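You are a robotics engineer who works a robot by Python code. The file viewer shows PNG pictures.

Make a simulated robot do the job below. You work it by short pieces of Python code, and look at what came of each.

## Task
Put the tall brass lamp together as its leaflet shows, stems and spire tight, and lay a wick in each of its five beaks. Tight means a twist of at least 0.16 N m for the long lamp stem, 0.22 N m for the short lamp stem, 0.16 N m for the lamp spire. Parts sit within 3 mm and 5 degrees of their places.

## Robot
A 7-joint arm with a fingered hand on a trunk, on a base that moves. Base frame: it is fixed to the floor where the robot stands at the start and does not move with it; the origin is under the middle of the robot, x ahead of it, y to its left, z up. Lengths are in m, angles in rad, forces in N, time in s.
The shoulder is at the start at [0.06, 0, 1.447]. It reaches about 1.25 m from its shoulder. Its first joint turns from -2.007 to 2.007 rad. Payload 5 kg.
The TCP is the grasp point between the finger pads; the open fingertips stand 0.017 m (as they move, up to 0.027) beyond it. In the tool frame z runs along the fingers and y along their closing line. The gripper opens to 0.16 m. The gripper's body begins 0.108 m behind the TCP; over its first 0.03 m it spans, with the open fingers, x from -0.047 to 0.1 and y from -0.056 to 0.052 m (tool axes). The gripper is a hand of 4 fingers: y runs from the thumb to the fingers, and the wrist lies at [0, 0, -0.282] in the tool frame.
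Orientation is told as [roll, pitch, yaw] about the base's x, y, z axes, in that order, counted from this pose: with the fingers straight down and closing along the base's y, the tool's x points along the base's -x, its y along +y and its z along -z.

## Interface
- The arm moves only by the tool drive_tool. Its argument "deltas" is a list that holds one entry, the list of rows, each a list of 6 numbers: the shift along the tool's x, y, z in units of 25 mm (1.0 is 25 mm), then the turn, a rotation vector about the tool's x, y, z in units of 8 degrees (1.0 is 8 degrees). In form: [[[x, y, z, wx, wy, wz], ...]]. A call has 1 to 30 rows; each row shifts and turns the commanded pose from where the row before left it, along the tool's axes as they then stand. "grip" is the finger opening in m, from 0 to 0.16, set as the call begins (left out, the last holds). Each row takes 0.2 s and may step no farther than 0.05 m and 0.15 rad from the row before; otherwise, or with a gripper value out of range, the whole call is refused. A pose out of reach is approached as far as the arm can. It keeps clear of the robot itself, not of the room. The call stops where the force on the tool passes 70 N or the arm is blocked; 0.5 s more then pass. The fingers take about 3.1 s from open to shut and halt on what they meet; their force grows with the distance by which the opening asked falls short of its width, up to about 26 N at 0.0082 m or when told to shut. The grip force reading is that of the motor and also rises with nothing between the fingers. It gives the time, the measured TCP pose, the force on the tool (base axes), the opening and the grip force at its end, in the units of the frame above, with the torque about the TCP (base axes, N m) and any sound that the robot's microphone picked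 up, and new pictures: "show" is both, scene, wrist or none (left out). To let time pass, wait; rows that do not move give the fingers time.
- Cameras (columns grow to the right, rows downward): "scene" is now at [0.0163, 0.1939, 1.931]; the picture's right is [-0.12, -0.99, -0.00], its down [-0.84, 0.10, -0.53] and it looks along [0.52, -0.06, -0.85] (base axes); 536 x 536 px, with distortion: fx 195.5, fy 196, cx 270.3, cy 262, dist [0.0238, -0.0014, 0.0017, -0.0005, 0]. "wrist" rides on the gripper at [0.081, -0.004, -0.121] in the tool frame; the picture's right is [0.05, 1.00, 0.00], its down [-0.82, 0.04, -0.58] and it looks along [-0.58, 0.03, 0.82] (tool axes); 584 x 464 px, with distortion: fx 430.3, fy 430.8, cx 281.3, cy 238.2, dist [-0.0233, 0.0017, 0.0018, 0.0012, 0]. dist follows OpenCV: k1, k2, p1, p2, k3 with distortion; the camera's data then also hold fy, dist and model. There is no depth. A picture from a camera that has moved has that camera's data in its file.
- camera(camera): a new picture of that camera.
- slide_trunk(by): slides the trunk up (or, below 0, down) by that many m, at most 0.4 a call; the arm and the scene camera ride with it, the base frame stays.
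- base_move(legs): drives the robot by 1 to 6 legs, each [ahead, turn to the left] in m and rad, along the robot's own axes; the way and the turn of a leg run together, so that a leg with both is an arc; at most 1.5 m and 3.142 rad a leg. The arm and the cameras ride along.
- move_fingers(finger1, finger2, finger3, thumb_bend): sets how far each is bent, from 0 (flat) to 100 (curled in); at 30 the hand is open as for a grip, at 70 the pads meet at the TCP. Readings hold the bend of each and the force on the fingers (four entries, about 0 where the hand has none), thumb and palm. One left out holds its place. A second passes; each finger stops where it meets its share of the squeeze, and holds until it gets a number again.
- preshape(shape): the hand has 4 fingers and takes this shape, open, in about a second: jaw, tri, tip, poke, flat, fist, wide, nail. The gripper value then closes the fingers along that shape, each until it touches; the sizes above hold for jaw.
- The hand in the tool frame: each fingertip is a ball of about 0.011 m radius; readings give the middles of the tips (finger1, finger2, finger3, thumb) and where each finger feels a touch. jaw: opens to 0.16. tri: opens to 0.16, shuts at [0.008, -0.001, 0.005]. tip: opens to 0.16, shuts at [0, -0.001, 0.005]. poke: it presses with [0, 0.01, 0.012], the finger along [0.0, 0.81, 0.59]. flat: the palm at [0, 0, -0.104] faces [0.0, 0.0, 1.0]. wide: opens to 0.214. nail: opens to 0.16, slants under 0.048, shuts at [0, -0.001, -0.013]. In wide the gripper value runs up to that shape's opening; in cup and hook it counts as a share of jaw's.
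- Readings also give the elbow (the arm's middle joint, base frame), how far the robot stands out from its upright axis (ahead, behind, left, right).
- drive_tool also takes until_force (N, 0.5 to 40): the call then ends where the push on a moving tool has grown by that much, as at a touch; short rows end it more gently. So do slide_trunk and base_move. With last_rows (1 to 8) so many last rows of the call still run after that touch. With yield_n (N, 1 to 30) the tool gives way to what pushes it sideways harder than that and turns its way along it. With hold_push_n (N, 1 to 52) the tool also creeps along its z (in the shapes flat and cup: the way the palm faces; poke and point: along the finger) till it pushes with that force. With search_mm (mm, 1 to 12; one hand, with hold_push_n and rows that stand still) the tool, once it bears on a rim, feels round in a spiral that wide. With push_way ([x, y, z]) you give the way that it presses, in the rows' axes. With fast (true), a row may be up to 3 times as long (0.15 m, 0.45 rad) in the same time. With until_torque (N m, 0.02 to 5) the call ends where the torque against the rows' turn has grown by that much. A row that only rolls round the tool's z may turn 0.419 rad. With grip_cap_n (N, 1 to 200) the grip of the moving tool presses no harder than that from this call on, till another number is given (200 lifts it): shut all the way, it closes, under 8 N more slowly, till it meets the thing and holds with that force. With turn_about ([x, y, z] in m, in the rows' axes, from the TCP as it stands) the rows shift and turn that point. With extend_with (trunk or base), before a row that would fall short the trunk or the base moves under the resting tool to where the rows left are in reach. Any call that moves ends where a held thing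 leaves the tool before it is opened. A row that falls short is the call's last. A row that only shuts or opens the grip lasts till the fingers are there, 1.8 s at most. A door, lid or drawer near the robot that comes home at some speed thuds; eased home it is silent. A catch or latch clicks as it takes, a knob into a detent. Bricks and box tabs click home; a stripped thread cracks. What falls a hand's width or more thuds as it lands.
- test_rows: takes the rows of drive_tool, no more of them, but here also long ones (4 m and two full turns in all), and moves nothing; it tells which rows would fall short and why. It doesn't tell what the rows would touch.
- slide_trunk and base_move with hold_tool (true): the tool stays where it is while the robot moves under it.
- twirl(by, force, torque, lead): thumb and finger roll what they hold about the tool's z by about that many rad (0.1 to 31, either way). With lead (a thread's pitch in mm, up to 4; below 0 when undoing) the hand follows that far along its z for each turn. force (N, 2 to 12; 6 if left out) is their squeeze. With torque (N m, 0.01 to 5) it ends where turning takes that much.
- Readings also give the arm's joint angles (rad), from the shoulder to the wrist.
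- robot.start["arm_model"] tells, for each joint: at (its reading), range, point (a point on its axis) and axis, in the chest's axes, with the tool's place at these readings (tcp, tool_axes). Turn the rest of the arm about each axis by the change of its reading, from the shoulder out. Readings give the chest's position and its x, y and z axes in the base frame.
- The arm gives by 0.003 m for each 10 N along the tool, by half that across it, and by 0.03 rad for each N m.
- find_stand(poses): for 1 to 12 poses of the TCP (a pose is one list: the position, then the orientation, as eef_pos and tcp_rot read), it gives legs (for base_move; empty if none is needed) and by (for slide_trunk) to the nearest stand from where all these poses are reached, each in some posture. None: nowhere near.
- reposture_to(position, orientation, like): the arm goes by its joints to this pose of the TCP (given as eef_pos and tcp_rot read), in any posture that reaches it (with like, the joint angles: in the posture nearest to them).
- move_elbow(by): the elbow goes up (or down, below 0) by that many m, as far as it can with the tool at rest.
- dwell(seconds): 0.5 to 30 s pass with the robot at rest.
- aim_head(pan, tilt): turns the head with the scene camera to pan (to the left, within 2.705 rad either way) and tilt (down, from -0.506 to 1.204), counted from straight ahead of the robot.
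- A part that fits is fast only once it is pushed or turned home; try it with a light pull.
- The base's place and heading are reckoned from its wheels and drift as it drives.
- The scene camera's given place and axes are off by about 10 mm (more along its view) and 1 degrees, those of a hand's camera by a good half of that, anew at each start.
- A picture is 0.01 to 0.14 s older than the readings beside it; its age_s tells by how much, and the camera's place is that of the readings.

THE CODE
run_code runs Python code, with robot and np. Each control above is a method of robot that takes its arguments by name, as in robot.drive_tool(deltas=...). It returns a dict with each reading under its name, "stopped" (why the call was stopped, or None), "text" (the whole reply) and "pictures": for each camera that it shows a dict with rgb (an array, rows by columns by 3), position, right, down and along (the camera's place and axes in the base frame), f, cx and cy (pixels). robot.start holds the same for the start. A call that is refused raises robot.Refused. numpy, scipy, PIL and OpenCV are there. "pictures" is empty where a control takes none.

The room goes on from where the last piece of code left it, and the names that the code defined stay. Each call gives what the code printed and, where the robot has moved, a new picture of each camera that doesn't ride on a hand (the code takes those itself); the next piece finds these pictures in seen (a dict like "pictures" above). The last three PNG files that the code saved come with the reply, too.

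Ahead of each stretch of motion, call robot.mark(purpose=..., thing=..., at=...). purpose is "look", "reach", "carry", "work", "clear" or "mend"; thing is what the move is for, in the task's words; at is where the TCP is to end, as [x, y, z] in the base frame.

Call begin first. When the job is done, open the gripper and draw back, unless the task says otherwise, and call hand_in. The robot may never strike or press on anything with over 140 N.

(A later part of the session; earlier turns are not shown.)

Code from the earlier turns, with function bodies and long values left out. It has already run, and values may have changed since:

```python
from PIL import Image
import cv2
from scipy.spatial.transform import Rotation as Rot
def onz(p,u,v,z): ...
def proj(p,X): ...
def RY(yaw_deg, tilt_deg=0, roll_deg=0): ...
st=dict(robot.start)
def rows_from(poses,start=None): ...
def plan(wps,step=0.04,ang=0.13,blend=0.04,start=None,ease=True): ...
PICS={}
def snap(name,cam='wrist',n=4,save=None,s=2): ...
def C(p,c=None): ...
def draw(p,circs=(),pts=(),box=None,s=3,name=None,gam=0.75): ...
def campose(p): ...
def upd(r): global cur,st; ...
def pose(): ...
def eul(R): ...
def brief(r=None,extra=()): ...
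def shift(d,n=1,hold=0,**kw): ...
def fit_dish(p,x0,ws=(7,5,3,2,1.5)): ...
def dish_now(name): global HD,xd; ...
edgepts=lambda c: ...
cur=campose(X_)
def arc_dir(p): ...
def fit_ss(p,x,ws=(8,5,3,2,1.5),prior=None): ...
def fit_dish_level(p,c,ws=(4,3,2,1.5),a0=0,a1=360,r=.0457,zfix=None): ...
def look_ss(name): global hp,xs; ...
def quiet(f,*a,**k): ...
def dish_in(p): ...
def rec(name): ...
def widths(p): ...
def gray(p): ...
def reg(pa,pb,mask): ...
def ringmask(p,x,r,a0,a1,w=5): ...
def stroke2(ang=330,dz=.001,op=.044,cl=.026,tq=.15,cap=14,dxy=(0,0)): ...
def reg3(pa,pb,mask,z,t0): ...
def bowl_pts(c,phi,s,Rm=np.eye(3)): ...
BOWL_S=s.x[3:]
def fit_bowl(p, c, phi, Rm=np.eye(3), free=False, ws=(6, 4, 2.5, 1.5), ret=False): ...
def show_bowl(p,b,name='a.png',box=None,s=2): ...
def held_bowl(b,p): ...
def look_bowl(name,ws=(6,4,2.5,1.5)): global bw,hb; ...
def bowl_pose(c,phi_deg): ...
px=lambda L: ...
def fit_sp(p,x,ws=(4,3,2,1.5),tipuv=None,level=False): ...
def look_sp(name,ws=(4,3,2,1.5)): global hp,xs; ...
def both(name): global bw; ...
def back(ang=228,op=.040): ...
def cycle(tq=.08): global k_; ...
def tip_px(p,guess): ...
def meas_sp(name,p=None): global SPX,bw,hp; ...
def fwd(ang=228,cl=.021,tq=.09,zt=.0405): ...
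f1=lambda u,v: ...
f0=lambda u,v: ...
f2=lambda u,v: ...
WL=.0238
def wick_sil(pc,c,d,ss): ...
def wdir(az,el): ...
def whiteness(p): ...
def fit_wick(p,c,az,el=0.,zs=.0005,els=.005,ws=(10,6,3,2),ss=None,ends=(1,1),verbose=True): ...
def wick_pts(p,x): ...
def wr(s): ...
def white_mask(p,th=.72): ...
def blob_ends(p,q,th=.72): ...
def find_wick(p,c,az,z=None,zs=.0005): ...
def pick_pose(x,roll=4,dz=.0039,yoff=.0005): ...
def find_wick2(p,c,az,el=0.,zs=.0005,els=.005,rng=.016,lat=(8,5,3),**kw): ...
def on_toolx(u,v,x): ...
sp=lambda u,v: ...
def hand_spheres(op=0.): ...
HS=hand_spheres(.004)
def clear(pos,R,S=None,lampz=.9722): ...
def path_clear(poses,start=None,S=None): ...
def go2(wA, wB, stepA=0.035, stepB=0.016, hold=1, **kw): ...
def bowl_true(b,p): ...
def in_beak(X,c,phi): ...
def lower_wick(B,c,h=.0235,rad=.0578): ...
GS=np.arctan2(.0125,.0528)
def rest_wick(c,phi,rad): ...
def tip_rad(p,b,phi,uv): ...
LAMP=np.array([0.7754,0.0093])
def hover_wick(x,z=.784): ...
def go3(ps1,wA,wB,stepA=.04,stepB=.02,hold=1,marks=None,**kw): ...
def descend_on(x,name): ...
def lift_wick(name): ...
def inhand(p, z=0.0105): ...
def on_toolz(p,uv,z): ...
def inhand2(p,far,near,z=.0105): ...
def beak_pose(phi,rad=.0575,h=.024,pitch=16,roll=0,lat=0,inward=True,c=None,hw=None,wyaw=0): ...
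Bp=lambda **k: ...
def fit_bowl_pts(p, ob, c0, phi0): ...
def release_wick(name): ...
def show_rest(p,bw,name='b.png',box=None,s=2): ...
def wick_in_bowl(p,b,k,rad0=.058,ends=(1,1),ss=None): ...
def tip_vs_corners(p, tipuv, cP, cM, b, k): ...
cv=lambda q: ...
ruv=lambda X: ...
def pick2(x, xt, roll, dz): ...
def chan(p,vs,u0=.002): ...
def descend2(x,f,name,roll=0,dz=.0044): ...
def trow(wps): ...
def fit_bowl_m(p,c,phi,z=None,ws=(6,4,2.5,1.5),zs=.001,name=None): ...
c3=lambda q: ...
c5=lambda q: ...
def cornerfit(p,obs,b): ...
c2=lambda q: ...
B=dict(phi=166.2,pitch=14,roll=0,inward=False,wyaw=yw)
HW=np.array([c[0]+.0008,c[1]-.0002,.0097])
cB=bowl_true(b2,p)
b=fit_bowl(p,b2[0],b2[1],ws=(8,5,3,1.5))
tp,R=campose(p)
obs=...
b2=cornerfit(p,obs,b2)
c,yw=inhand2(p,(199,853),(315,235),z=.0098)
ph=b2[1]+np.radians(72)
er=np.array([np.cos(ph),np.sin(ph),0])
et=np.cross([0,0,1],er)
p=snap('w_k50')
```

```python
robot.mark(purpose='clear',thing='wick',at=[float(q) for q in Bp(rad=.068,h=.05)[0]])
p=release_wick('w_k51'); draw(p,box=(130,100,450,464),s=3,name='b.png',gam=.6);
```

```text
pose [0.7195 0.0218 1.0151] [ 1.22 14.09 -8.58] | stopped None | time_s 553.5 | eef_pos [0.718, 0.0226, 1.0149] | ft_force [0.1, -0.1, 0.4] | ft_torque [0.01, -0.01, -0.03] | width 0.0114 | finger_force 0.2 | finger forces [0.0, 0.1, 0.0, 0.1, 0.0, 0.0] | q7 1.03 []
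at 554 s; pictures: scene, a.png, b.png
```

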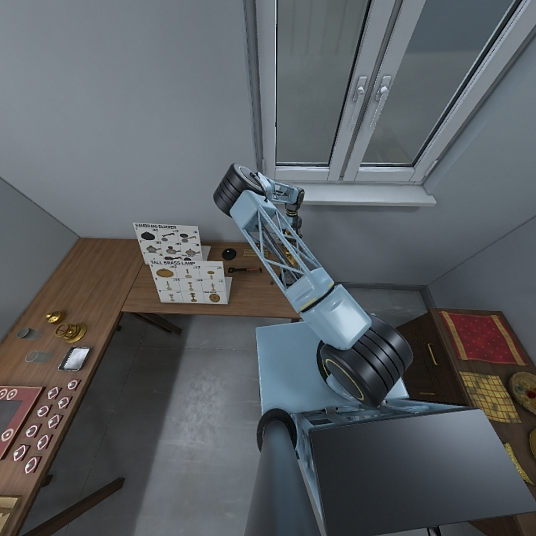

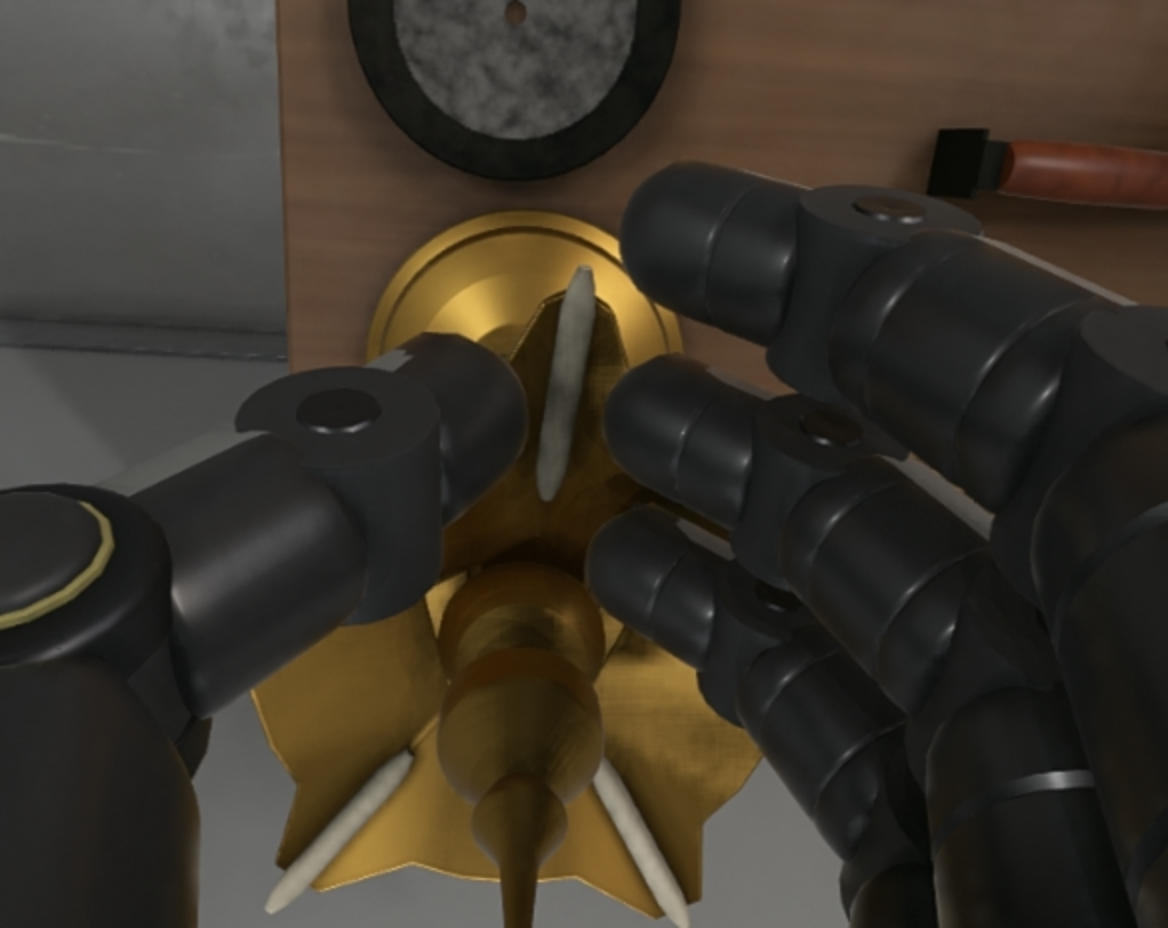

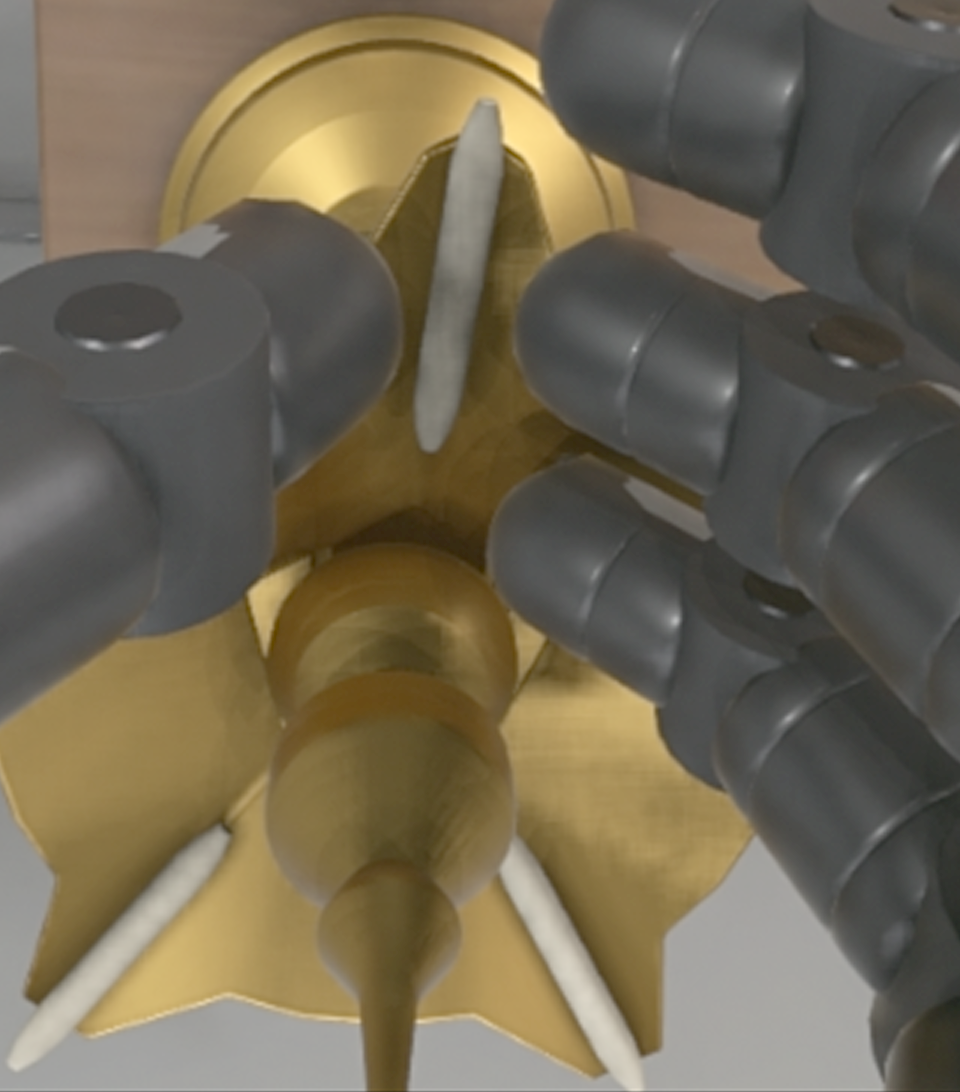

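```python
p=PICS['w_k51']
obs=[('rimM',3,c3((56,875))),('tcM',3,c3((25,995))),('tcP',3,c3((91,1036))),('rimP',3,c3((231,995))),('rimM',4,c3((476,1016))),('tcM',4,c3((595,1077))),('tcP',4,c3((661,1048))),('rimP',4,c3((665,934))),('tcP',1,c3((424,154))),('tcM',1,c3((525,166))),('pent',2,c3((247,591)))]
b2=cornerfit(p,obs,b2)
for k in (1,3): wick_in_bowl(p,b2,k,rad0=.061 if k==3 else .058)
ks=['S0','A','B','C','D','E','S1','F','G','S2','H','I']
ims=[cv2.resize(draw(PICS[k],s=1,gam=.7),(438,348)) for k in ks]
for k,i in zip(ks,ims): cv2.putText(i,k,(5,25),0,.9,(255,0,0),2)
Image.fromarray(np.vstack([np.hstack(ims[i:i+4]) for i in (0,4,8)])).save('d.png')
import os; print(sorted(os.listdir('.'))); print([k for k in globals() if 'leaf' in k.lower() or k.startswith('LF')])
```

```text
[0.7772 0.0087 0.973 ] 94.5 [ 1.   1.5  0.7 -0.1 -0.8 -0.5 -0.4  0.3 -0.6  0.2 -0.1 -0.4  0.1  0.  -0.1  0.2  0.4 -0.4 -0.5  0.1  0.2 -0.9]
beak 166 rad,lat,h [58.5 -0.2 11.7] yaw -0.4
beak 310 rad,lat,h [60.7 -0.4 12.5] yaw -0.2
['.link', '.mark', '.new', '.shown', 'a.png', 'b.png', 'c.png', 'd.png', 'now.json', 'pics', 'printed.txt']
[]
at 554 s; pictures: d.png
```

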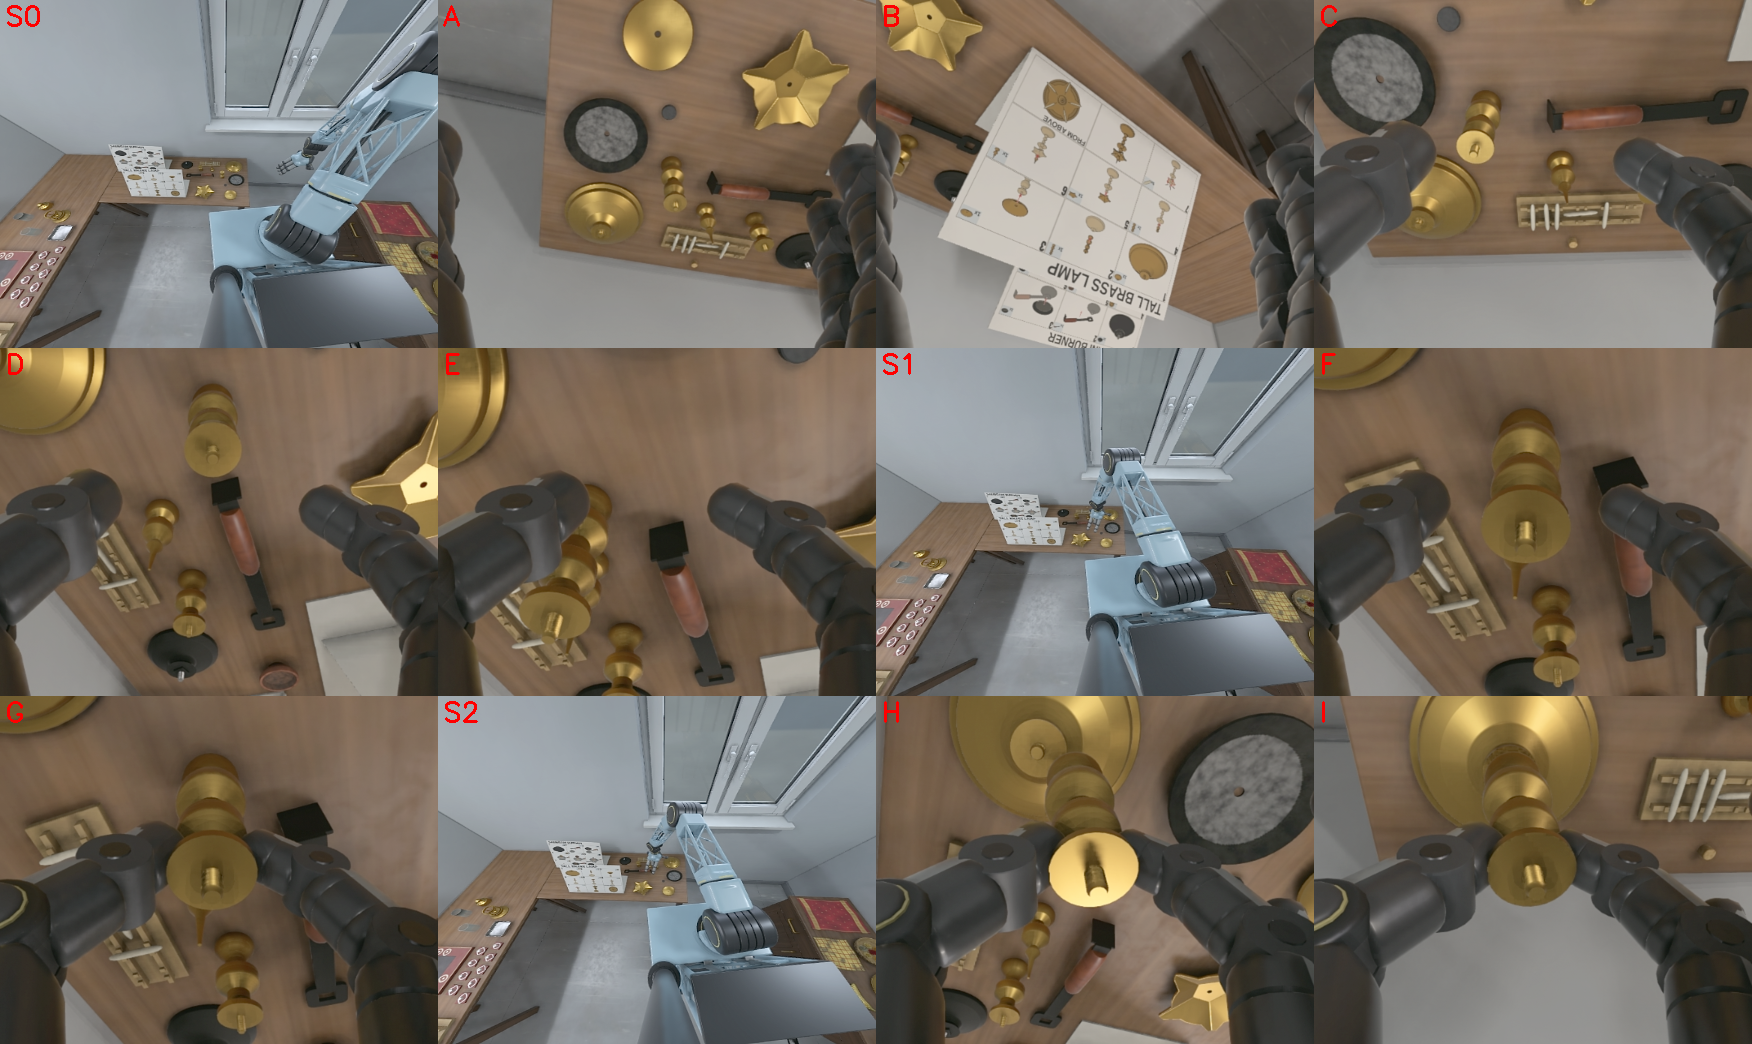

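```python
p=PICS['B']
a=draw(p,box=(205,92,290,177),s=10,gam=1.1)
# rectify the leaflet
src=np.float32([[388,352],[82,316],[207,64],[434,232]])
Image.fromarray(a).save('a.png')
b_=draw(p,box=(70,50,450,400),s=3,gam=1.1); Image.fromarray(b_[::-1,::-1]).save('b.png')
```

```text
at 554 s; pictures: a.png, b.png
```

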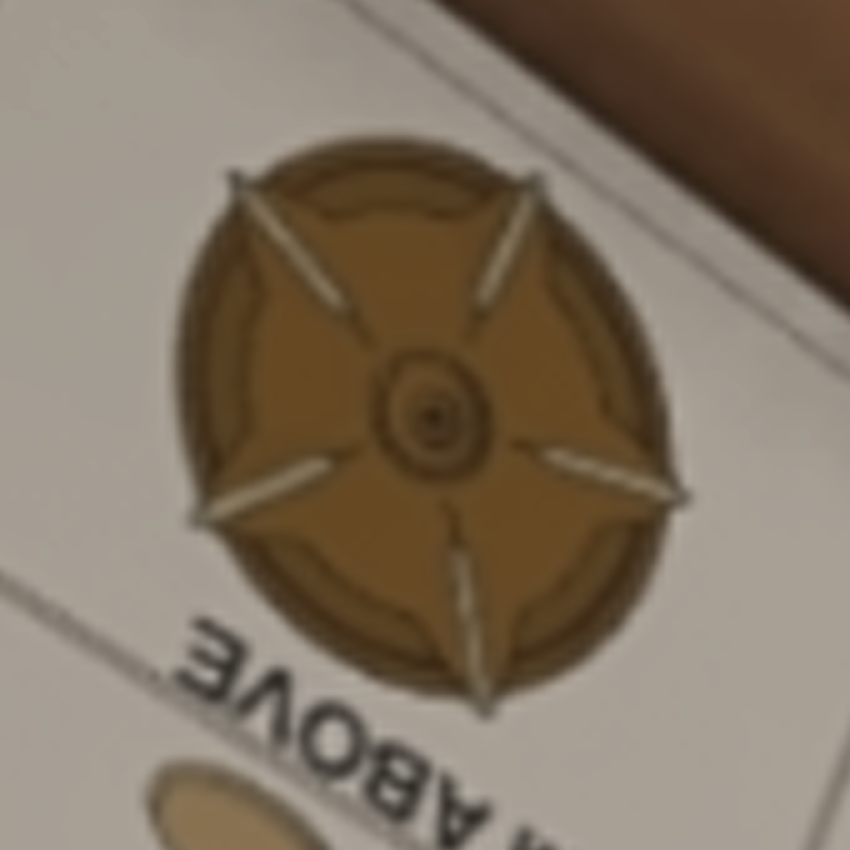

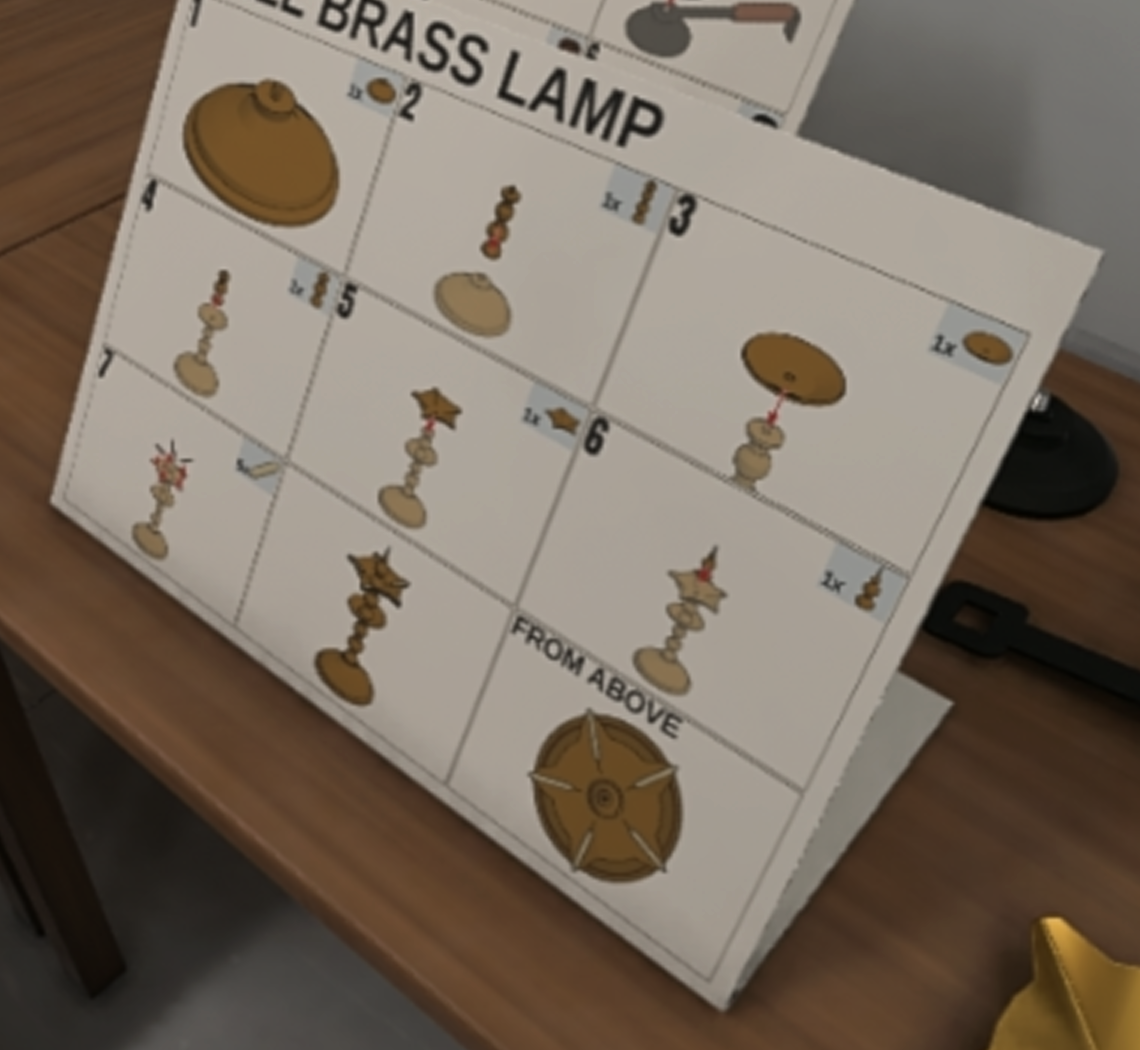

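```python
p=PICS['B']; c10=lambda q:(np.array(q,float)+.5)/10-.5+[205,92]
tips=c10([(688,499),(488,715),(193,523),(232,174),(541,175)]); inn=c10([(540,453),(457,545),(333,461),(346,312),(479,310)])
an=np.arange(5)*2*np.pi/5; un=np.c_[np.cos(an),np.sin(an)]
Hh,_=cv2.findHomography(np.vstack([un*81,[[0,0]]]),np.vstack([tips,c10([(433,417)])]))
S=np.array([[.2,0,-95],[0,.2,-95],[0,0,1]]); im=cv2.warpPerspective(p['rgb'],Hh@S,(950,950),flags=cv2.INTER_CUBIC|cv2.WARP_INVERSE_MAP).astype(float)
im5=np.mean([cv2.warpAffine(im,cv2.getRotationMatrix2D((475,475),72*k,1),(950,950)) for k in range(5)],0); im5=(im5+im5[::-1])/2
t=np.clip((im5-40)*2,0,255).astype(np.uint8)
for r_ in (23.6,34.5,55.4,76.4,81): cv2.circle(t,(475,475),int(r_*5),(0,255,255),1)
Image.fromarray(t).save('a.png')
print([ (int(r_),im5[475,int(475+r_*5)].round().tolist()) for r_ in np.arange(26,42,1)]); print([ (int(r_),im5[475,int(475+r_*5)].round().tolist()) for r_ in np.arange(70,88,1)])
print([ (int(r_),im5[475,int(475-r_*5)].round().tolist()) for r_ in np.arange(48,82,1)])
```

```text
[(26, [91.0, 66.0, 32.0]), (27, [89.0, 64.0, 30.0]), (28, [88.0, 63.0, 30.0]), (29, [87.0, 63.0, 31.0]), (30, [87.0, 63.0, 31.0]), (31, [86.0, 63.0, 32.0]), (32, [85.0, 63.0, 33.0]), (33, [85.0, 64.0, 34.0]), (34, [87.0, 66.0, 38.0]), (35, [93.0, 73.0, 45.0]), (36, [100.0, 81.0, 54.0]), (37, [107.0, 89.0, 63.0]), (38, [113.0, 96.0, 71.0]), (39, [117.0, 101.0, 76.0]), (40, [120.0, 103.0, 79.0]), (41, [121.0, 105.0, 81.0])]
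[(70, [122.0, 108.0, 86.0]), (71, [122.0, 108.0, 86.0]), (72, [121.0, 108.0, 87.0]), (73, [118.0, 106.0, 86.0]), (74, [114.0, 103.0, 84.0]), (75, [110.0, 99.0, 82.0]), (76, [106.0, 96.0, 81.0]), (77, [103.0, 94.0, 80.0]), (78, [103.0, 94.0, 82.0]), (79, [103.0, 96.0, 84.0]), (80, [108.0, 101.0, 89.0]), (81, [119.0, 112.0, 102.0]), (82, [135.0, 128.0, 118.0]), (83, [149.0, 142.0, 132.0]), (84, [158.0, 151.0, 142.0]), (85, [161.0, 154.0, 145.0]), (86, [161.0, 153.0, 144.0]), (87, [160.0, 152.0, 143.0])]
[(48, [106.0, 78.0, 41.0]), (49, [106.0, 78.0, 41.0]), (50, [106.0, 78.0, 42.0]), (51, [104.0, 78.0, 42.0]), (52, [102.0, 76.0, 42.0]), (53, [99.0, 74.0, 40.0]), (54, [95.0, 70.0, 38.0]), (55, [90.0, 67.0, 35.0]), (56, [87.0, 64.0, 33.0]), (57, [86.0, 63.0, 33.0]), (58, [87.0, 64.0, 34.0]), (59, [89.0, 67.0, 37.0]), (60, [91.0, 69.0, 39.0]), (61, [92.0, 70.0, 40.0]), (62, [91.0, 70.0, 41.0]), (63, [91.0, 69.0, 40.0]), (64, [88.0, 67.0, 39.0]), (65, [84.0, 64.0, 37.0]), (66, [79.0, 59.0, 34.0]), (67, [74.0, 55.0, 30.0]), (68, [72.0, 54.0, 30.0]), (69, [73.0, 56.0, 32.0]), (70, [76.0, 59.0, 36.0]), (71, [78.0, 62.0, 40.0]), (72, [79.0, 63.0, 43.0]), (73, [83.0, 68.0, 49.0]), (74, [92.0, 79.0, 62.0]), (75, [107.0, 95.0, 80.0]), (76, [125.0, 115.0, 101.0]), (77, [144.0, 135.0, 123.0]), (78, [156.0, 146.0, 136.0]), (79, [162.0, 153.0, 143.0]), (80, [165.0, 157.0, 147.0]), (81, [164.0, 156.0, 147.0])]
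at 554 s; pictures: a.png
```

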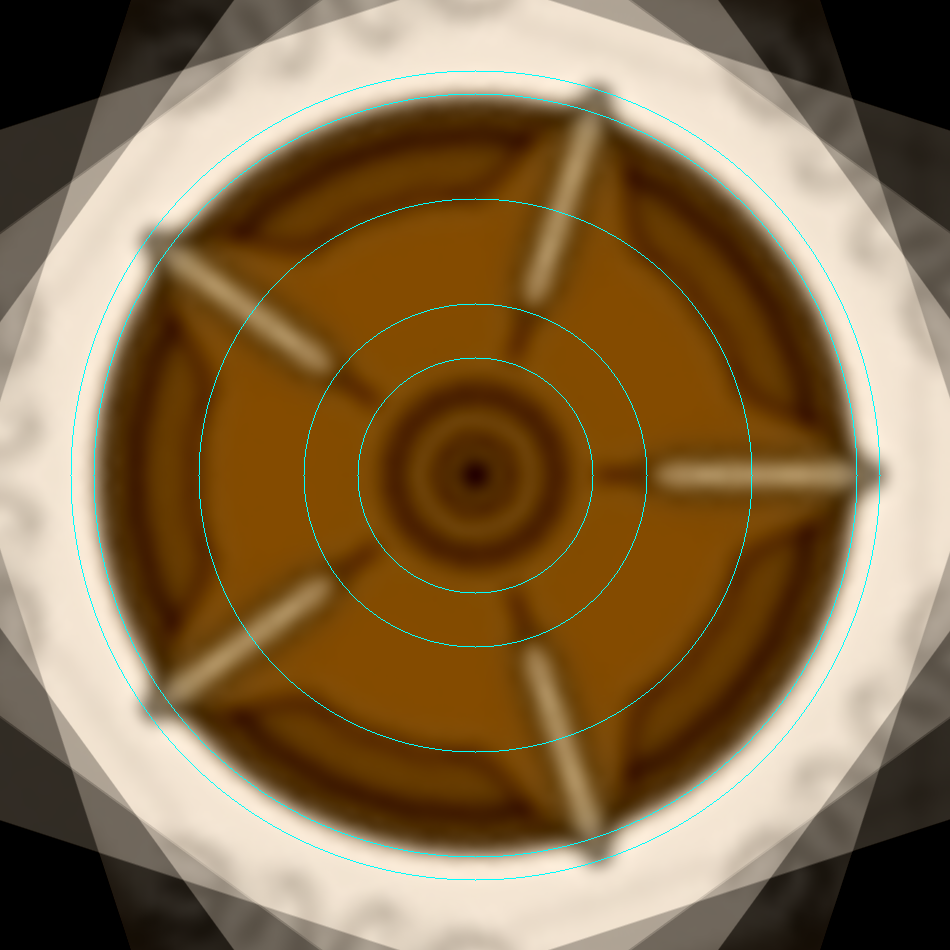

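```python
print(HS[HS[:,2]<-.09].round(3).tolist())
LC=np.r_[LAMP,.9738]
def nudge_pose(phi,rad,yaw,lean,ldir,ball=np.array([.030,.016,.006]),c=LC,lat=0,dh=0):
    er=np.array([np.cos(np.radians(phi)),np.sin(np.radians(phi)),0]); et=np.cross([0,0,1],er); d=er*np.cos(GS)+np.array([0,0,np.sin(GS)])
    X=rest_wick(c,phi,rad)[0]+d*(WL+.011)+et*lat+[0,0,dh]
    l=np.array([np.cos(np.radians(ldir)),np.sin(np.radians(ldir)),0]); R=Rot.from_rotvec(np.cross([0,0,1],l)*np.radians(lean)).as_matrix()@RY(yaw)
    return X-R@ball,R
res=[]
for yaw in range(-80,21,10):
    for lean in range(10,46,5):
        for ld in range(130,231,10):
            q,R=nudge_pose(310.4,.0577,yaw,lean,ld); c1=clear(q,R); q2,_=nudge_pose(310.4,.068,yaw,lean,ld); c2_=clear(q2,R)
            oth=clear(q,R,HS[np.linalg.norm(HS[:,:3]-[.03,.0105,.006],axis=1)>.009])[3]
            res.append((min(np.minimum(c1,c2_)[[0,1,2,4]].min(),oth*3),yaw,lean,ld,(np.minimum(c1,c2_)*1000).round(),round(oth*1000)))
res.sort(key=lambda t:-t[0])
for t in res[:12]: print(t)
print('--'); 
for t in [t for t in res if t[2]<=25][:10]: print(t)
```

```text
[[-0.03, 0.04, -0.096, 0.017], [-0.03, 0.038, -0.11, 0.017], [0.0, 0.04, -0.096, 0.017], [0.0, 0.038, -0.11, 0.017], [0.03, 0.04, -0.096, 0.017], [0.03, 0.038, -0.11, 0.017], [0.0, -0.042, -0.095, 0.02], [0.0, -0.04, -0.11, 0.02], [-0.025, -0.031, -0.129, 0.025], [-0.025, -0.031, -0.145, 0.025], [-0.025, 0.0, -0.129, 0.025], [-0.025, 0.0, -0.145, 0.025], [-0.025, 0.027, -0.129, 0.025], [-0.025, 0.027, -0.145, 0.025], [0.0, -0.031, -0.129, 0.025], [0.0, -0.031, -0.145, 0.025], [0.0, 0.0, -0.129, 0.025], [0.0, 0.0, -0.145, 0.025], [0.0, 0.027, -0.129, 0.025], [0.0, 0.027, -0.145, 0.025], [0.025, -0.031, -0.129, 0.025], [0.025, -0.031, -0.145, 0.025], [0.025, 0.0, -0.129, 0.025],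 [0.025, 0.0, -0.145, 0.025], [0.025, 0.027, -0.129, 0.025], [0.025, 0.027, -0.145, 0.025], [0.06, -0.012, -0.122, 0.022], [0.06, 0.012, -0.122, 0.022], [0.082, -0.012, -0.122, 0.022], [0.082, 0.012, -0.122, 0.022], [0.0, 0.0, -0.17, 0.045], [0.0, 0.0, -0.188, 0.045], [0.0, 0.0, -0.205, 0.045], [0.0, 0.0, -0.222, 0.045], [0.0, 0.0, -0.24, 0.045], [0.0, 0.0, -0.282, 0.066]]
(np.float64(0.013165529513318123), -80, 30, 230, array([16., 23., 61., -5., 77.]), 4)
(np.float64(0.013079254701526592), -80, 35, 230, array([25., 25., 61., -5., 74.]), 4)
(np.float64(0.012865344700951412), -80, 40, 230, array([35., 26., 61., -5., 71.]), 4)
(np.float64(0.01253457072705615), -80, 45, 230, array([46., 28., 61., -5., 68.]), 4)
(np.float64(0.012111552918738666), -70, 35, 230, array([19., 18., 62., -4., 79.]), 4)
(np.float64(0.011925017490187817), -70, 40, 230, array([29., 20., 62., -4., 76.]), 4)
(np.float64(0.011610776543771344), -70, 45, 230, array([40., 21., 62., -4., 73.]), 4)
(np.float64(0.01156872540656988), -80, 30, 220, array([21., 28., 60., -5., 78.]), 4)
(np.float64(0.011202367710178289), -80, 25, 220, array([11., 25., 56., -5., 81.]), 4)
(np.float64(0.0111825273997779), -80, 35, 220, array([32., 30., 61., -5., 75.]), 4)
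(np.float64(0.010982424519278), -60, 35, 230, array([13., 14., 63., -3., 83.]), 4)
(np.float64(0.010810348372990289), -60, 40, 230, array([23., 15., 63., -3., 81.]), 4)
--
(np.float64(0.011202367710178289), -80, 25, 220, array([11., 25., 56., -5., 81.]), 4)
(np.float64(0.010451076890241516), -80, 25, 210, array([14., 29., 49., -5., 82.]), 3)
(np.float64(0.00909817565666848), -80, 25, 200, array([17., 32., 41., -4., 83.]), 3)
(np.float64(0.007895886114349259), -70, 25, 200, array([ 9., 25., 41., -4., 83.]), 3)
(np.float64(0.007787443933816951), -80, 25, 190, array([20., 34., 33., -4., 83.]), 3)
(np.float64(0.007647199583801155), -80, 20, 180, array([ 9., 31., 28., -4., 83.]), 3)
(np.float64(0.007257628835958638), -80, 20, 190, array([ 7., 30., 34., -4., 83.]), 3)
(np.float64(0.006857314388880306), -80, 25, 230, array([ 7., 21., 61., -5., 80.]), 4)
(np.float64(0.00670414761037145), -80, 20, 170, array([ 9., 32., 23., -4., 83.]), 2)
(np.float64(0.006549960465188968), -80, 25, 180, array([22., 35., 26., -4., 83.]), 2)
at 554 s; pictures: none, as the robot has not moved
```

```python
res2=sorted(res,key=lambda t:-t[4][[0,1,2]].min())
for t in res2[:6]: print(t[1:])
for t in [t for t in res2 if t[1]>=-60 and t[2]<=30][:6]: print(t[1:])
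P=bowl_pts(LC,np.radians(94.4),BOWL_S); E=[]
for i in range(5):
    for a,b_ in ((P['rimP'][i],P['tcP'][i]),(P['rimM'][i],P['tcM'][i]),(P['tcP'][i],P['tip'][i]),(P['tcM'][i],P['tip'][i]),(P['rimP'][i],P['rimM'][(i+1)%5])): E+=[a+(b_-a)*t for t in np.linspace(0,1,12)]
E=np.array(E)
def bowl_gap(q,R): return (np.linalg.norm((q+HS[:,:3]@R.T)[:,None]-E[None],axis=2)-HS[:,3:4]).min()
NP=lambda rad,**k:nudge_pose(310.4,rad,-62,30,185,**k)
for rad in (.0577,.068): print(NP(rad)[0],eul(NP(rad)[1]),(clear(*NP(rad))*1000).round(),bowl_gap(*NP(rad)))
q,R=NP(.068); X=np.vstack([LC,P['tip'],rest_wick(LC,310.4,.061)[0]]); Xt=(X-q)@R
tp,R1=campose(PICS['w_k51']); print(proj(C(PICS['w_k51']),tp+Xt@R1.T).round())
```

```text
(-80, 45, 200, array([64., 38., 47., -4., 76.]), 2)
(-80, 40, 200, array([53., 37., 44., -4., 77.]), 2)
(-70, 45, 190, array([54., 36., 39., -3., 82.]), 1)
(-80, 35, 200, array([41., 35., 42., -4., 79.]), 2)
(-80, 45, 190, array([63., 42., 35., -4., 79.]), 1)
(-80, 45, 210, array([59., 34., 60., -4., 73.]), 2)
(-60, 30, 180, array([19., 24., 27., -3., 83.]), 1)
(-60, 30, 170, array([18., 25., 19., -3., 84.]), 0)
(-60, 30, 190, array([17., 23., 36., -2., 83.]), 1)
(-60, 30, 200, array([13., 20., 44., -3., 83.]), 2)
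(-50, 30, 180, array([13., 19., 32., -2., 84.]), 0)
(-50, 30, 170, array([13., 20., 24., -3., 84.]), 0)
[ 0.8321 -0.0947  0.9972] [ 27.9886 -11.2661 -64.8163] [27. 32. 30. -3. 83.] 0.004229923967551296
[ 0.8388 -0.1025  0.9996] [ 27.9886 -11.2661 -64.8163] [20. 25. 34.  8. 90.] 0.014577153965352661
[[      278.      -621.]
 [  7849562. -31521510.]
 [    12225.     36213.]
 [     -219.      -269.]
 [      329.        11.]
 [      657.      -369.]
 [      329.       -62.]]
at 554 s; pictures: none, as the robot has not moved
```

```python
EW=np.vstack([E]+[rest_wick(LC,94.4+72*k,r_)[0]+[0,0,.003] for k in (0,1,2,4) for r_ in np.linspace(.035,.083,9)])
def gaps(q,R):
    d=(np.linalg.norm((q+HS[:,:3]@R.T)[:,None]-EW[None],axis=2)-HS[:,3:4]).min(1); o=np.linalg.norm(HS[:,:3]-[.03,.0105,.006],axis=1)>.009
    return round(d.min()*1000,1),round(d[o].min()*1000,1),round(d[HS[:,1]<-.012].min()*1000,1)
for yw_,ln,ld in ((-62,30,185),(-78,28,190),(-90,26,190)):
    NP=lambda rad,**k:nudge_pose(310.4,rad,yw_,ln,ld,**k)
    q,R=NP(.066); X=np.vstack([P['tip'][3],P['tcP'][3],P['tcM'][3],rest_wick(LC,310.4,.084)[0]]); Xt=(X-q)@R
    print(yw_,(clear(q,R)*1000).round(),gaps(*NP(.0577)),proj(C(PICS['w_k51']),tp+Xt@R1.T).round().tolist())
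NP=lambda rad,**k:nudge_pose(310.4,rad,-78,28,190,**k)
ps1=plan([Bp(rad=.066,h=.048)],step=.008,ease=False)
wA=[([0.695,-0.02,1.045],RY(-25)),([0.725,-0.095,1.04],nudge_pose(310.4,.07,-55,14,190)[1]),(NP(.073)[0]+[-.028,-.008,.02],nudge_pose(310.4,.07,-75,26,190)[1])]
ps=ps1+plan(wA+[NP(.067)],.03,.12,.03,start=ps1[-1],ease=False); path_clear(ps); print([gaps(*a)[0] for a in ps])
print(robot.test_rows(deltas=[rows_from(ps)])['text'][:300])
```

```text
-62 [21. 26. 33.  6. 89.] (np.float64(4.2), np.float64(9.1), np.float64(37.5)) [[330.0, 20.0], [355.0, 8.0], [313.0, 22.0], [341.0, 58.0]]
-78 [27. 35. 36.  4. 88.] (np.float64(2.7), np.float64(10.3), np.float64(32.7)) [[302.0, 31.0], [323.0, 13.0], [285.0, 38.0], [323.0, 63.0]]
-90 [33. 44. 34.  3. 85.] (np.float64(1.7), np.float64(10.9), np.float64(25.3)) [[286.0, 44.0], [302.0, 23.0], [269.0, 55.0], [311.0, 70.0]]
min clearance mm: sill, wall, spire, bowl, dish [26. 34.  9.  1. 86.] at [15 15  0  0  0] of 16
[np.float64(13.5), np.float64(15.9), np.float64(19.3), np.float64(25.8), np.float64(30.1), np.float64(34.2), np.float64(37.5), np.float64(34.2), np.float64(34.5), np.float64(31.7), np.float64(26.9), np.float64(23.7), np.float64(30.5), np.float64(32.5), np.float64(20.5), np.float64(12.0)]
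every row is in reach
fingertips at the last pose, as now bent (base frame): [[0.839, -0.066, 0.995], [0.845, -0.095, 0.995], [0.851, -0.125, 0.996], [0.815, -0.102, 0.981]]
at 554 s; pictures: scene
```

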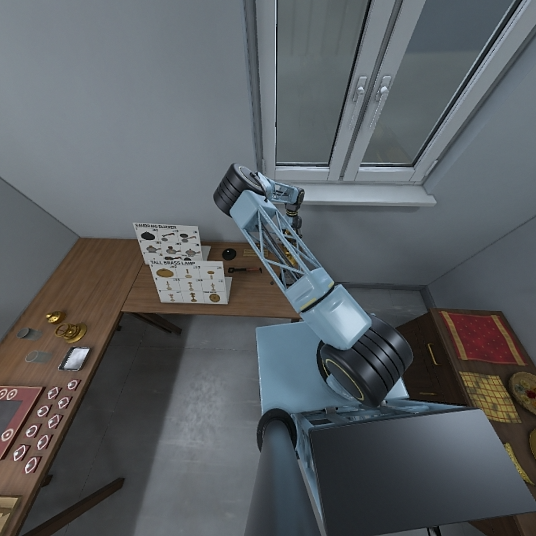

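```python
robot.mark(purpose='reach',thing='wick',at=[float(v) for v in NP(.061)[0]])
wA=[([0.695,-0.02,1.045],RY(-25)),([0.725,-0.095,1.04],nudge_pose(310.4,.07,-55,14,190)[1]),(NP(.075)[0]+[-.028,-.008,.02],nudge_pose(310.4,.07,-75,26,190)[1])]
r=go3(ps1,wA,[NP(.070)],stepA=.032,stepB=.012)
p=snap('w_k52'); draw(p,s=2,name='a.png',gam=.6)
P2=bowl_pts(LC-.0013*cur[1][:,0],np.radians(94.4),BOWL_S)
draw(p,pts=[P2[k][3] for k in ('tip','tcP','tcM')],box=(240,0,400,160),s=6,name='b.png',gam=.6); print(NP(.070)[0],st['fingertips'])
```

```text
min clearance mm: sill, wall, spire, bowl, dish [24. 32.  9.  1. 86.] at [16 16  0  0  0] of 17
pose [ 0.8317 -0.1017  0.9945] [ 28.03  -0.82 -78.32] | stopped None | time_s 557.4 | eef_pos [0.8314, -0.103, 0.9939] | ft_force [-0.9, 0.3, 0.3] | ft_torque [0.03, -0.02, -0.03] | width 0.0114 | finger_force 0.0 | finger forces [0.0, 0.1, 0.0, 0.0, 0.1, 0.0] | q7 1.253 []
[ 0.8323 -0.1027  0.9947] [[0.0303, 0.0163, 0.0066], [-0.0001, 0.0166, 0.0058], [-0.0294, 0.0157, 0.0062], [0.0001, -0.0176, 0.0033]]
at 557 s; pictures: scene, a.png, b.png
```

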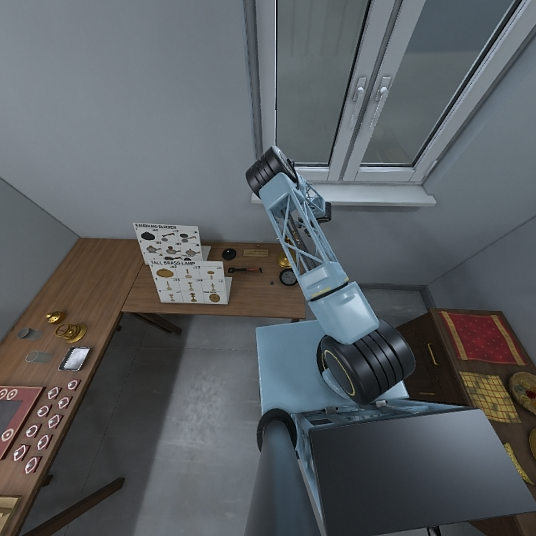

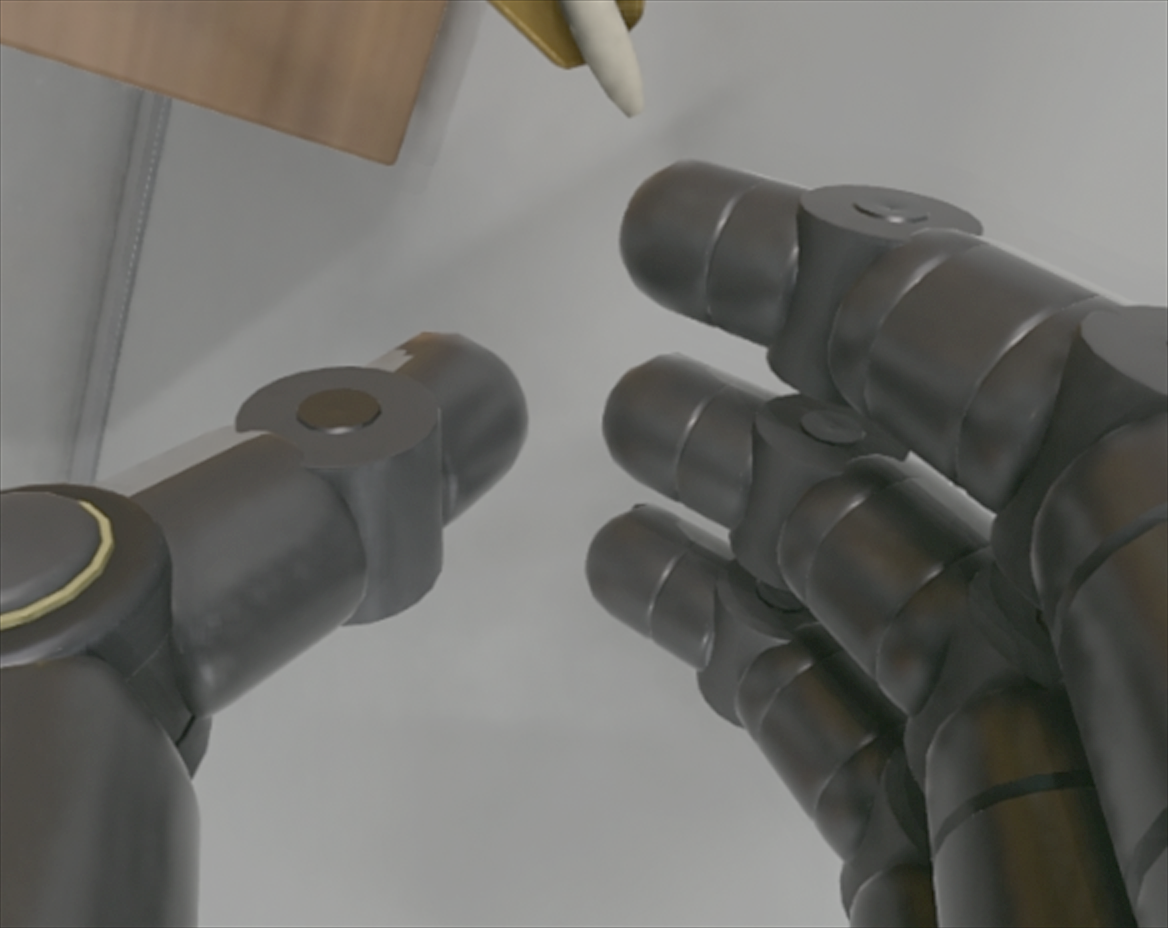

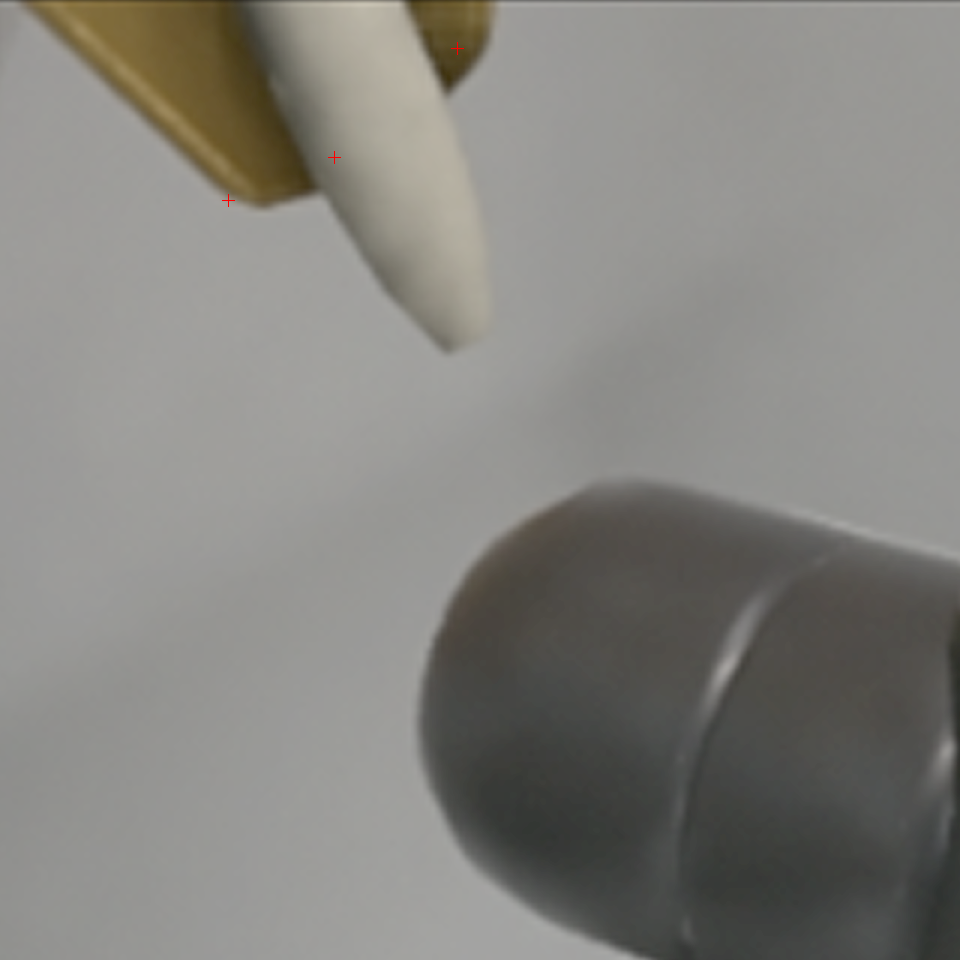

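```python
p=PICS['w_k52']; tp,R=campose(p); c6=lambda q:(np.array(q,float)+.5)/6-.5+[240,0]
ph=np.radians(310.4); er=np.array([np.cos(ph),np.sin(ph),0]); et=np.cross([0,0,1],er); dg=er*np.cos(GS)+np.array([0,0,np.sin(GS)])
T=onz(C(p),*c6((467,343)),LC[2]+.0180); Bc=tp+R@on_toolz(p,c6((655,715)),.0066); print((Bc-tp)@R,'along',(Bc-T)@dg,'side',(Bc-T)@et,'up',(Bc-T)@np.cross(dg,et))
gap=(Bc-T)@dg-.011; mv=-dg*(gap+.0029)-et*((Bc-T)@et)
robot.mark(purpose='work',thing='wick',at=[float(v) for v in cur[0]+mv])
fr=np.array([.3,.25,.15,.1,.1,.1]); rows=[list(cur[1].T@mv*f_/.025)+[0,0,0] for f_ in fr]+[[0.]*6]
r=upd(robot.drive_tool(deltas=[rows],until_force=3)); brief(extra=('finger forces','touch'))
p=snap('w_k53'); draw(p,box=(240,0,400,160),s=6,name='b.png',gam=.6);
```

```text
[0.0296 0.0166 0.0066] along 0.018969759411067006 side 0.0009092932033419305 up -8.788655377441435e-05
pose [ 0.8238 -0.0932  0.9922] [ 28.11  -0.81 -78.37] | stopped None | time_s 559.1 | eef_pos [0.8223, -0.0943, 0.9913] | ft_force [-0.2, -0.5, -0.9] | ft_torque [-0.02, 0.02, 0.01] | width 0.0114 | finger_force 0.0 | finger forces [0.1, 0.0, 0.1, 0.1, 0.0, 0.0] | touch None | q7 1.229 []
at 559 s; pictures: scene, b.png
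```

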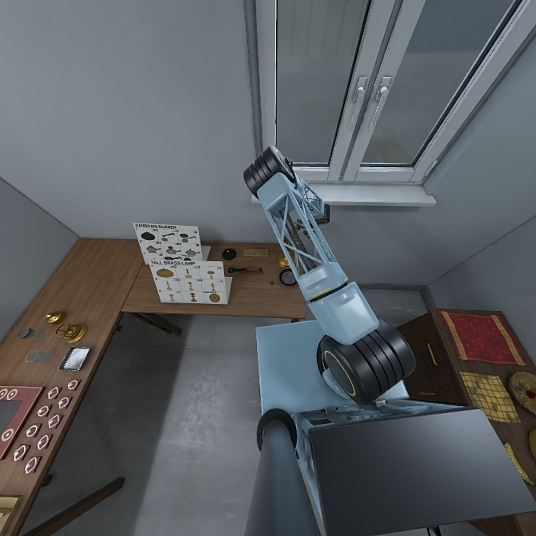

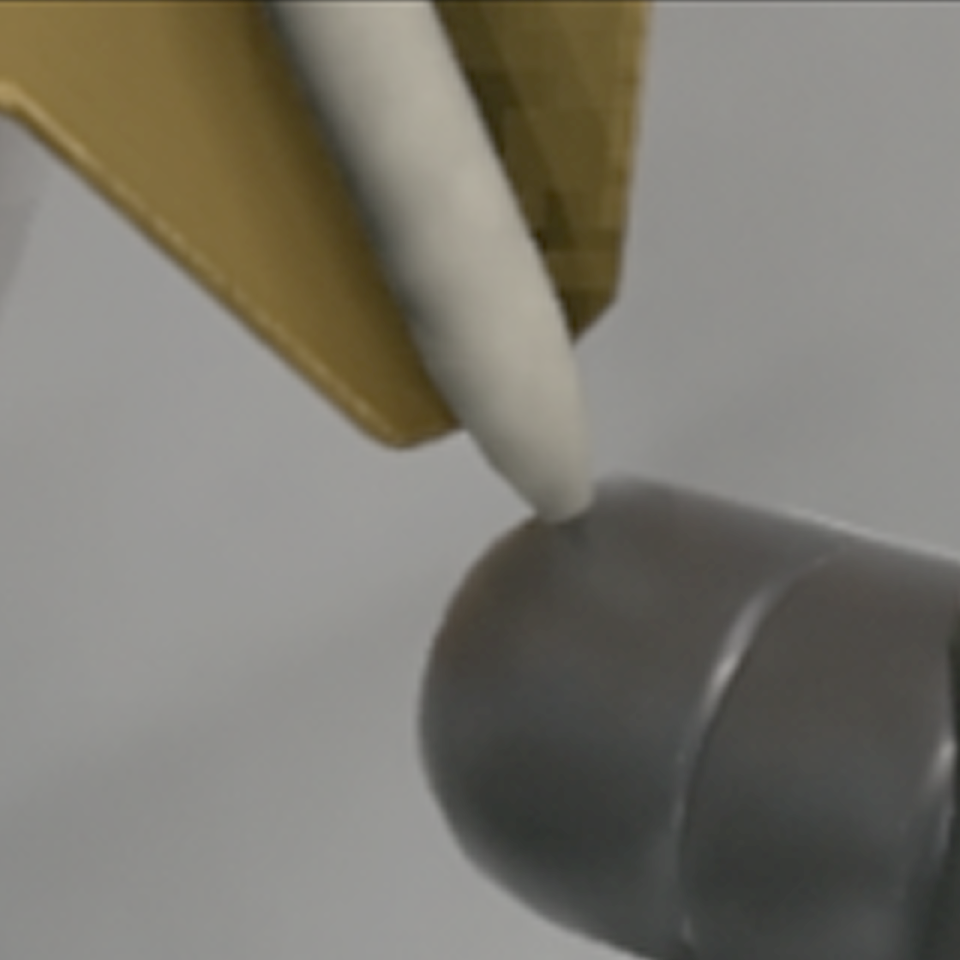

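```python
NQ=lambda rad,**k:nudge_pose(94.4,rad,-62,15,255,ball=np.array([-.030,.016,.006]),**k)
EW=np.vstack([E]+[rest_wick(LC,94.4+72*k,r_)[0]+[0,0,.003] for k in (1,2,4) for r_ in np.linspace(.035,.083,9)])
def gaps3(q,R):
    d=(np.linalg.norm((q+HS[:,:3]@R.T)[:,None]-EW[None],axis=2)-HS[:,3:4]).min(1); o=np.linalg.norm(HS[:,:3]-[-.03,.0105,.006],axis=1)>.009
    return round(d.min()*1000,1),round(d[o].min()*1000,1),round(d[HS[:,1]<-.012].min()*1000,1)
print(NQ(.069)[0],(clear(*NQ(.0577))*1000).round(),gaps3(*NQ(.0577)))
p0,Q0=pose(); ps1=plan([(p0+dg*.007+[0,0,.001],Q0)],step=.004,ease=False)
wA=[(p0+np.array([-.012,-.016,.034]),nudge_pose(310.4,.07,-76,24,190)[1]),([0.725,-0.085,1.05],nudge_pose(310.4,.07,-70,10,200)[1]),([0.672,0.03,1.055],nudge_pose(310.4,.07,-66,8,220)[1]),(NQ(.076)[0]+[-.022,-.002,.026],NQ(.07)[1])]
ps=ps1+plan(wA+[NQ(.069)],.03,.12,.04,start=ps1[-1],ease=False); path_clear(ps); print([gaps3(*a)[0] for a in ps])
print(robot.test_rows(deltas=[rows_from(ps)])['text'][:300])
q,R=NQ(.069); X=np.vstack([P['tip'][0],P['tcP'][0],P['tcM'][0],rest_wick(LC,94.4,.083)[0],rest_wick(LC,94.4,.037)[0],LC]); Xt=(X-q)@R; tp1,R1=campose(PICS['w_k51'])
draw(PICS['w_k51'],pts=tp1+Xt@R1.T,s=1.5,name='d.png');
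```

```text
[0.7388 0.129  1.0048] [ 82. 134.  62.  -4.  84.] (np.float64(3.5), np.float64(9.7), np.float64(34.8))
min clearance mm: sill, wall, spire, bowl, dish [19. 37. 34. -3. 84.] at [2 1 0 0 0] of 16
[np.float64(6.2), np.float64(9.8), np.float64(22.5), np.float64(34.9), np.float64(38.7), np.float64(37.3), np.float64(40.2), np.float64(41.7), np.float64(45.2), np.float64(45.6), np.float64(43.4), np.float64(38.4), np.float64(41.0), np.float64(38.6), np.float64(30.3), np.float64(14.9)]
every row is in reach
fingertips at the last pose, as now bent (base frame): [[0.738, 0.162, 1.007], [0.752, 0.137, 1.002], [0.766, 0.111, 0.996], [0.722, 0.121, 0.998]]
at 559 s; pictures: scene, d.png
```

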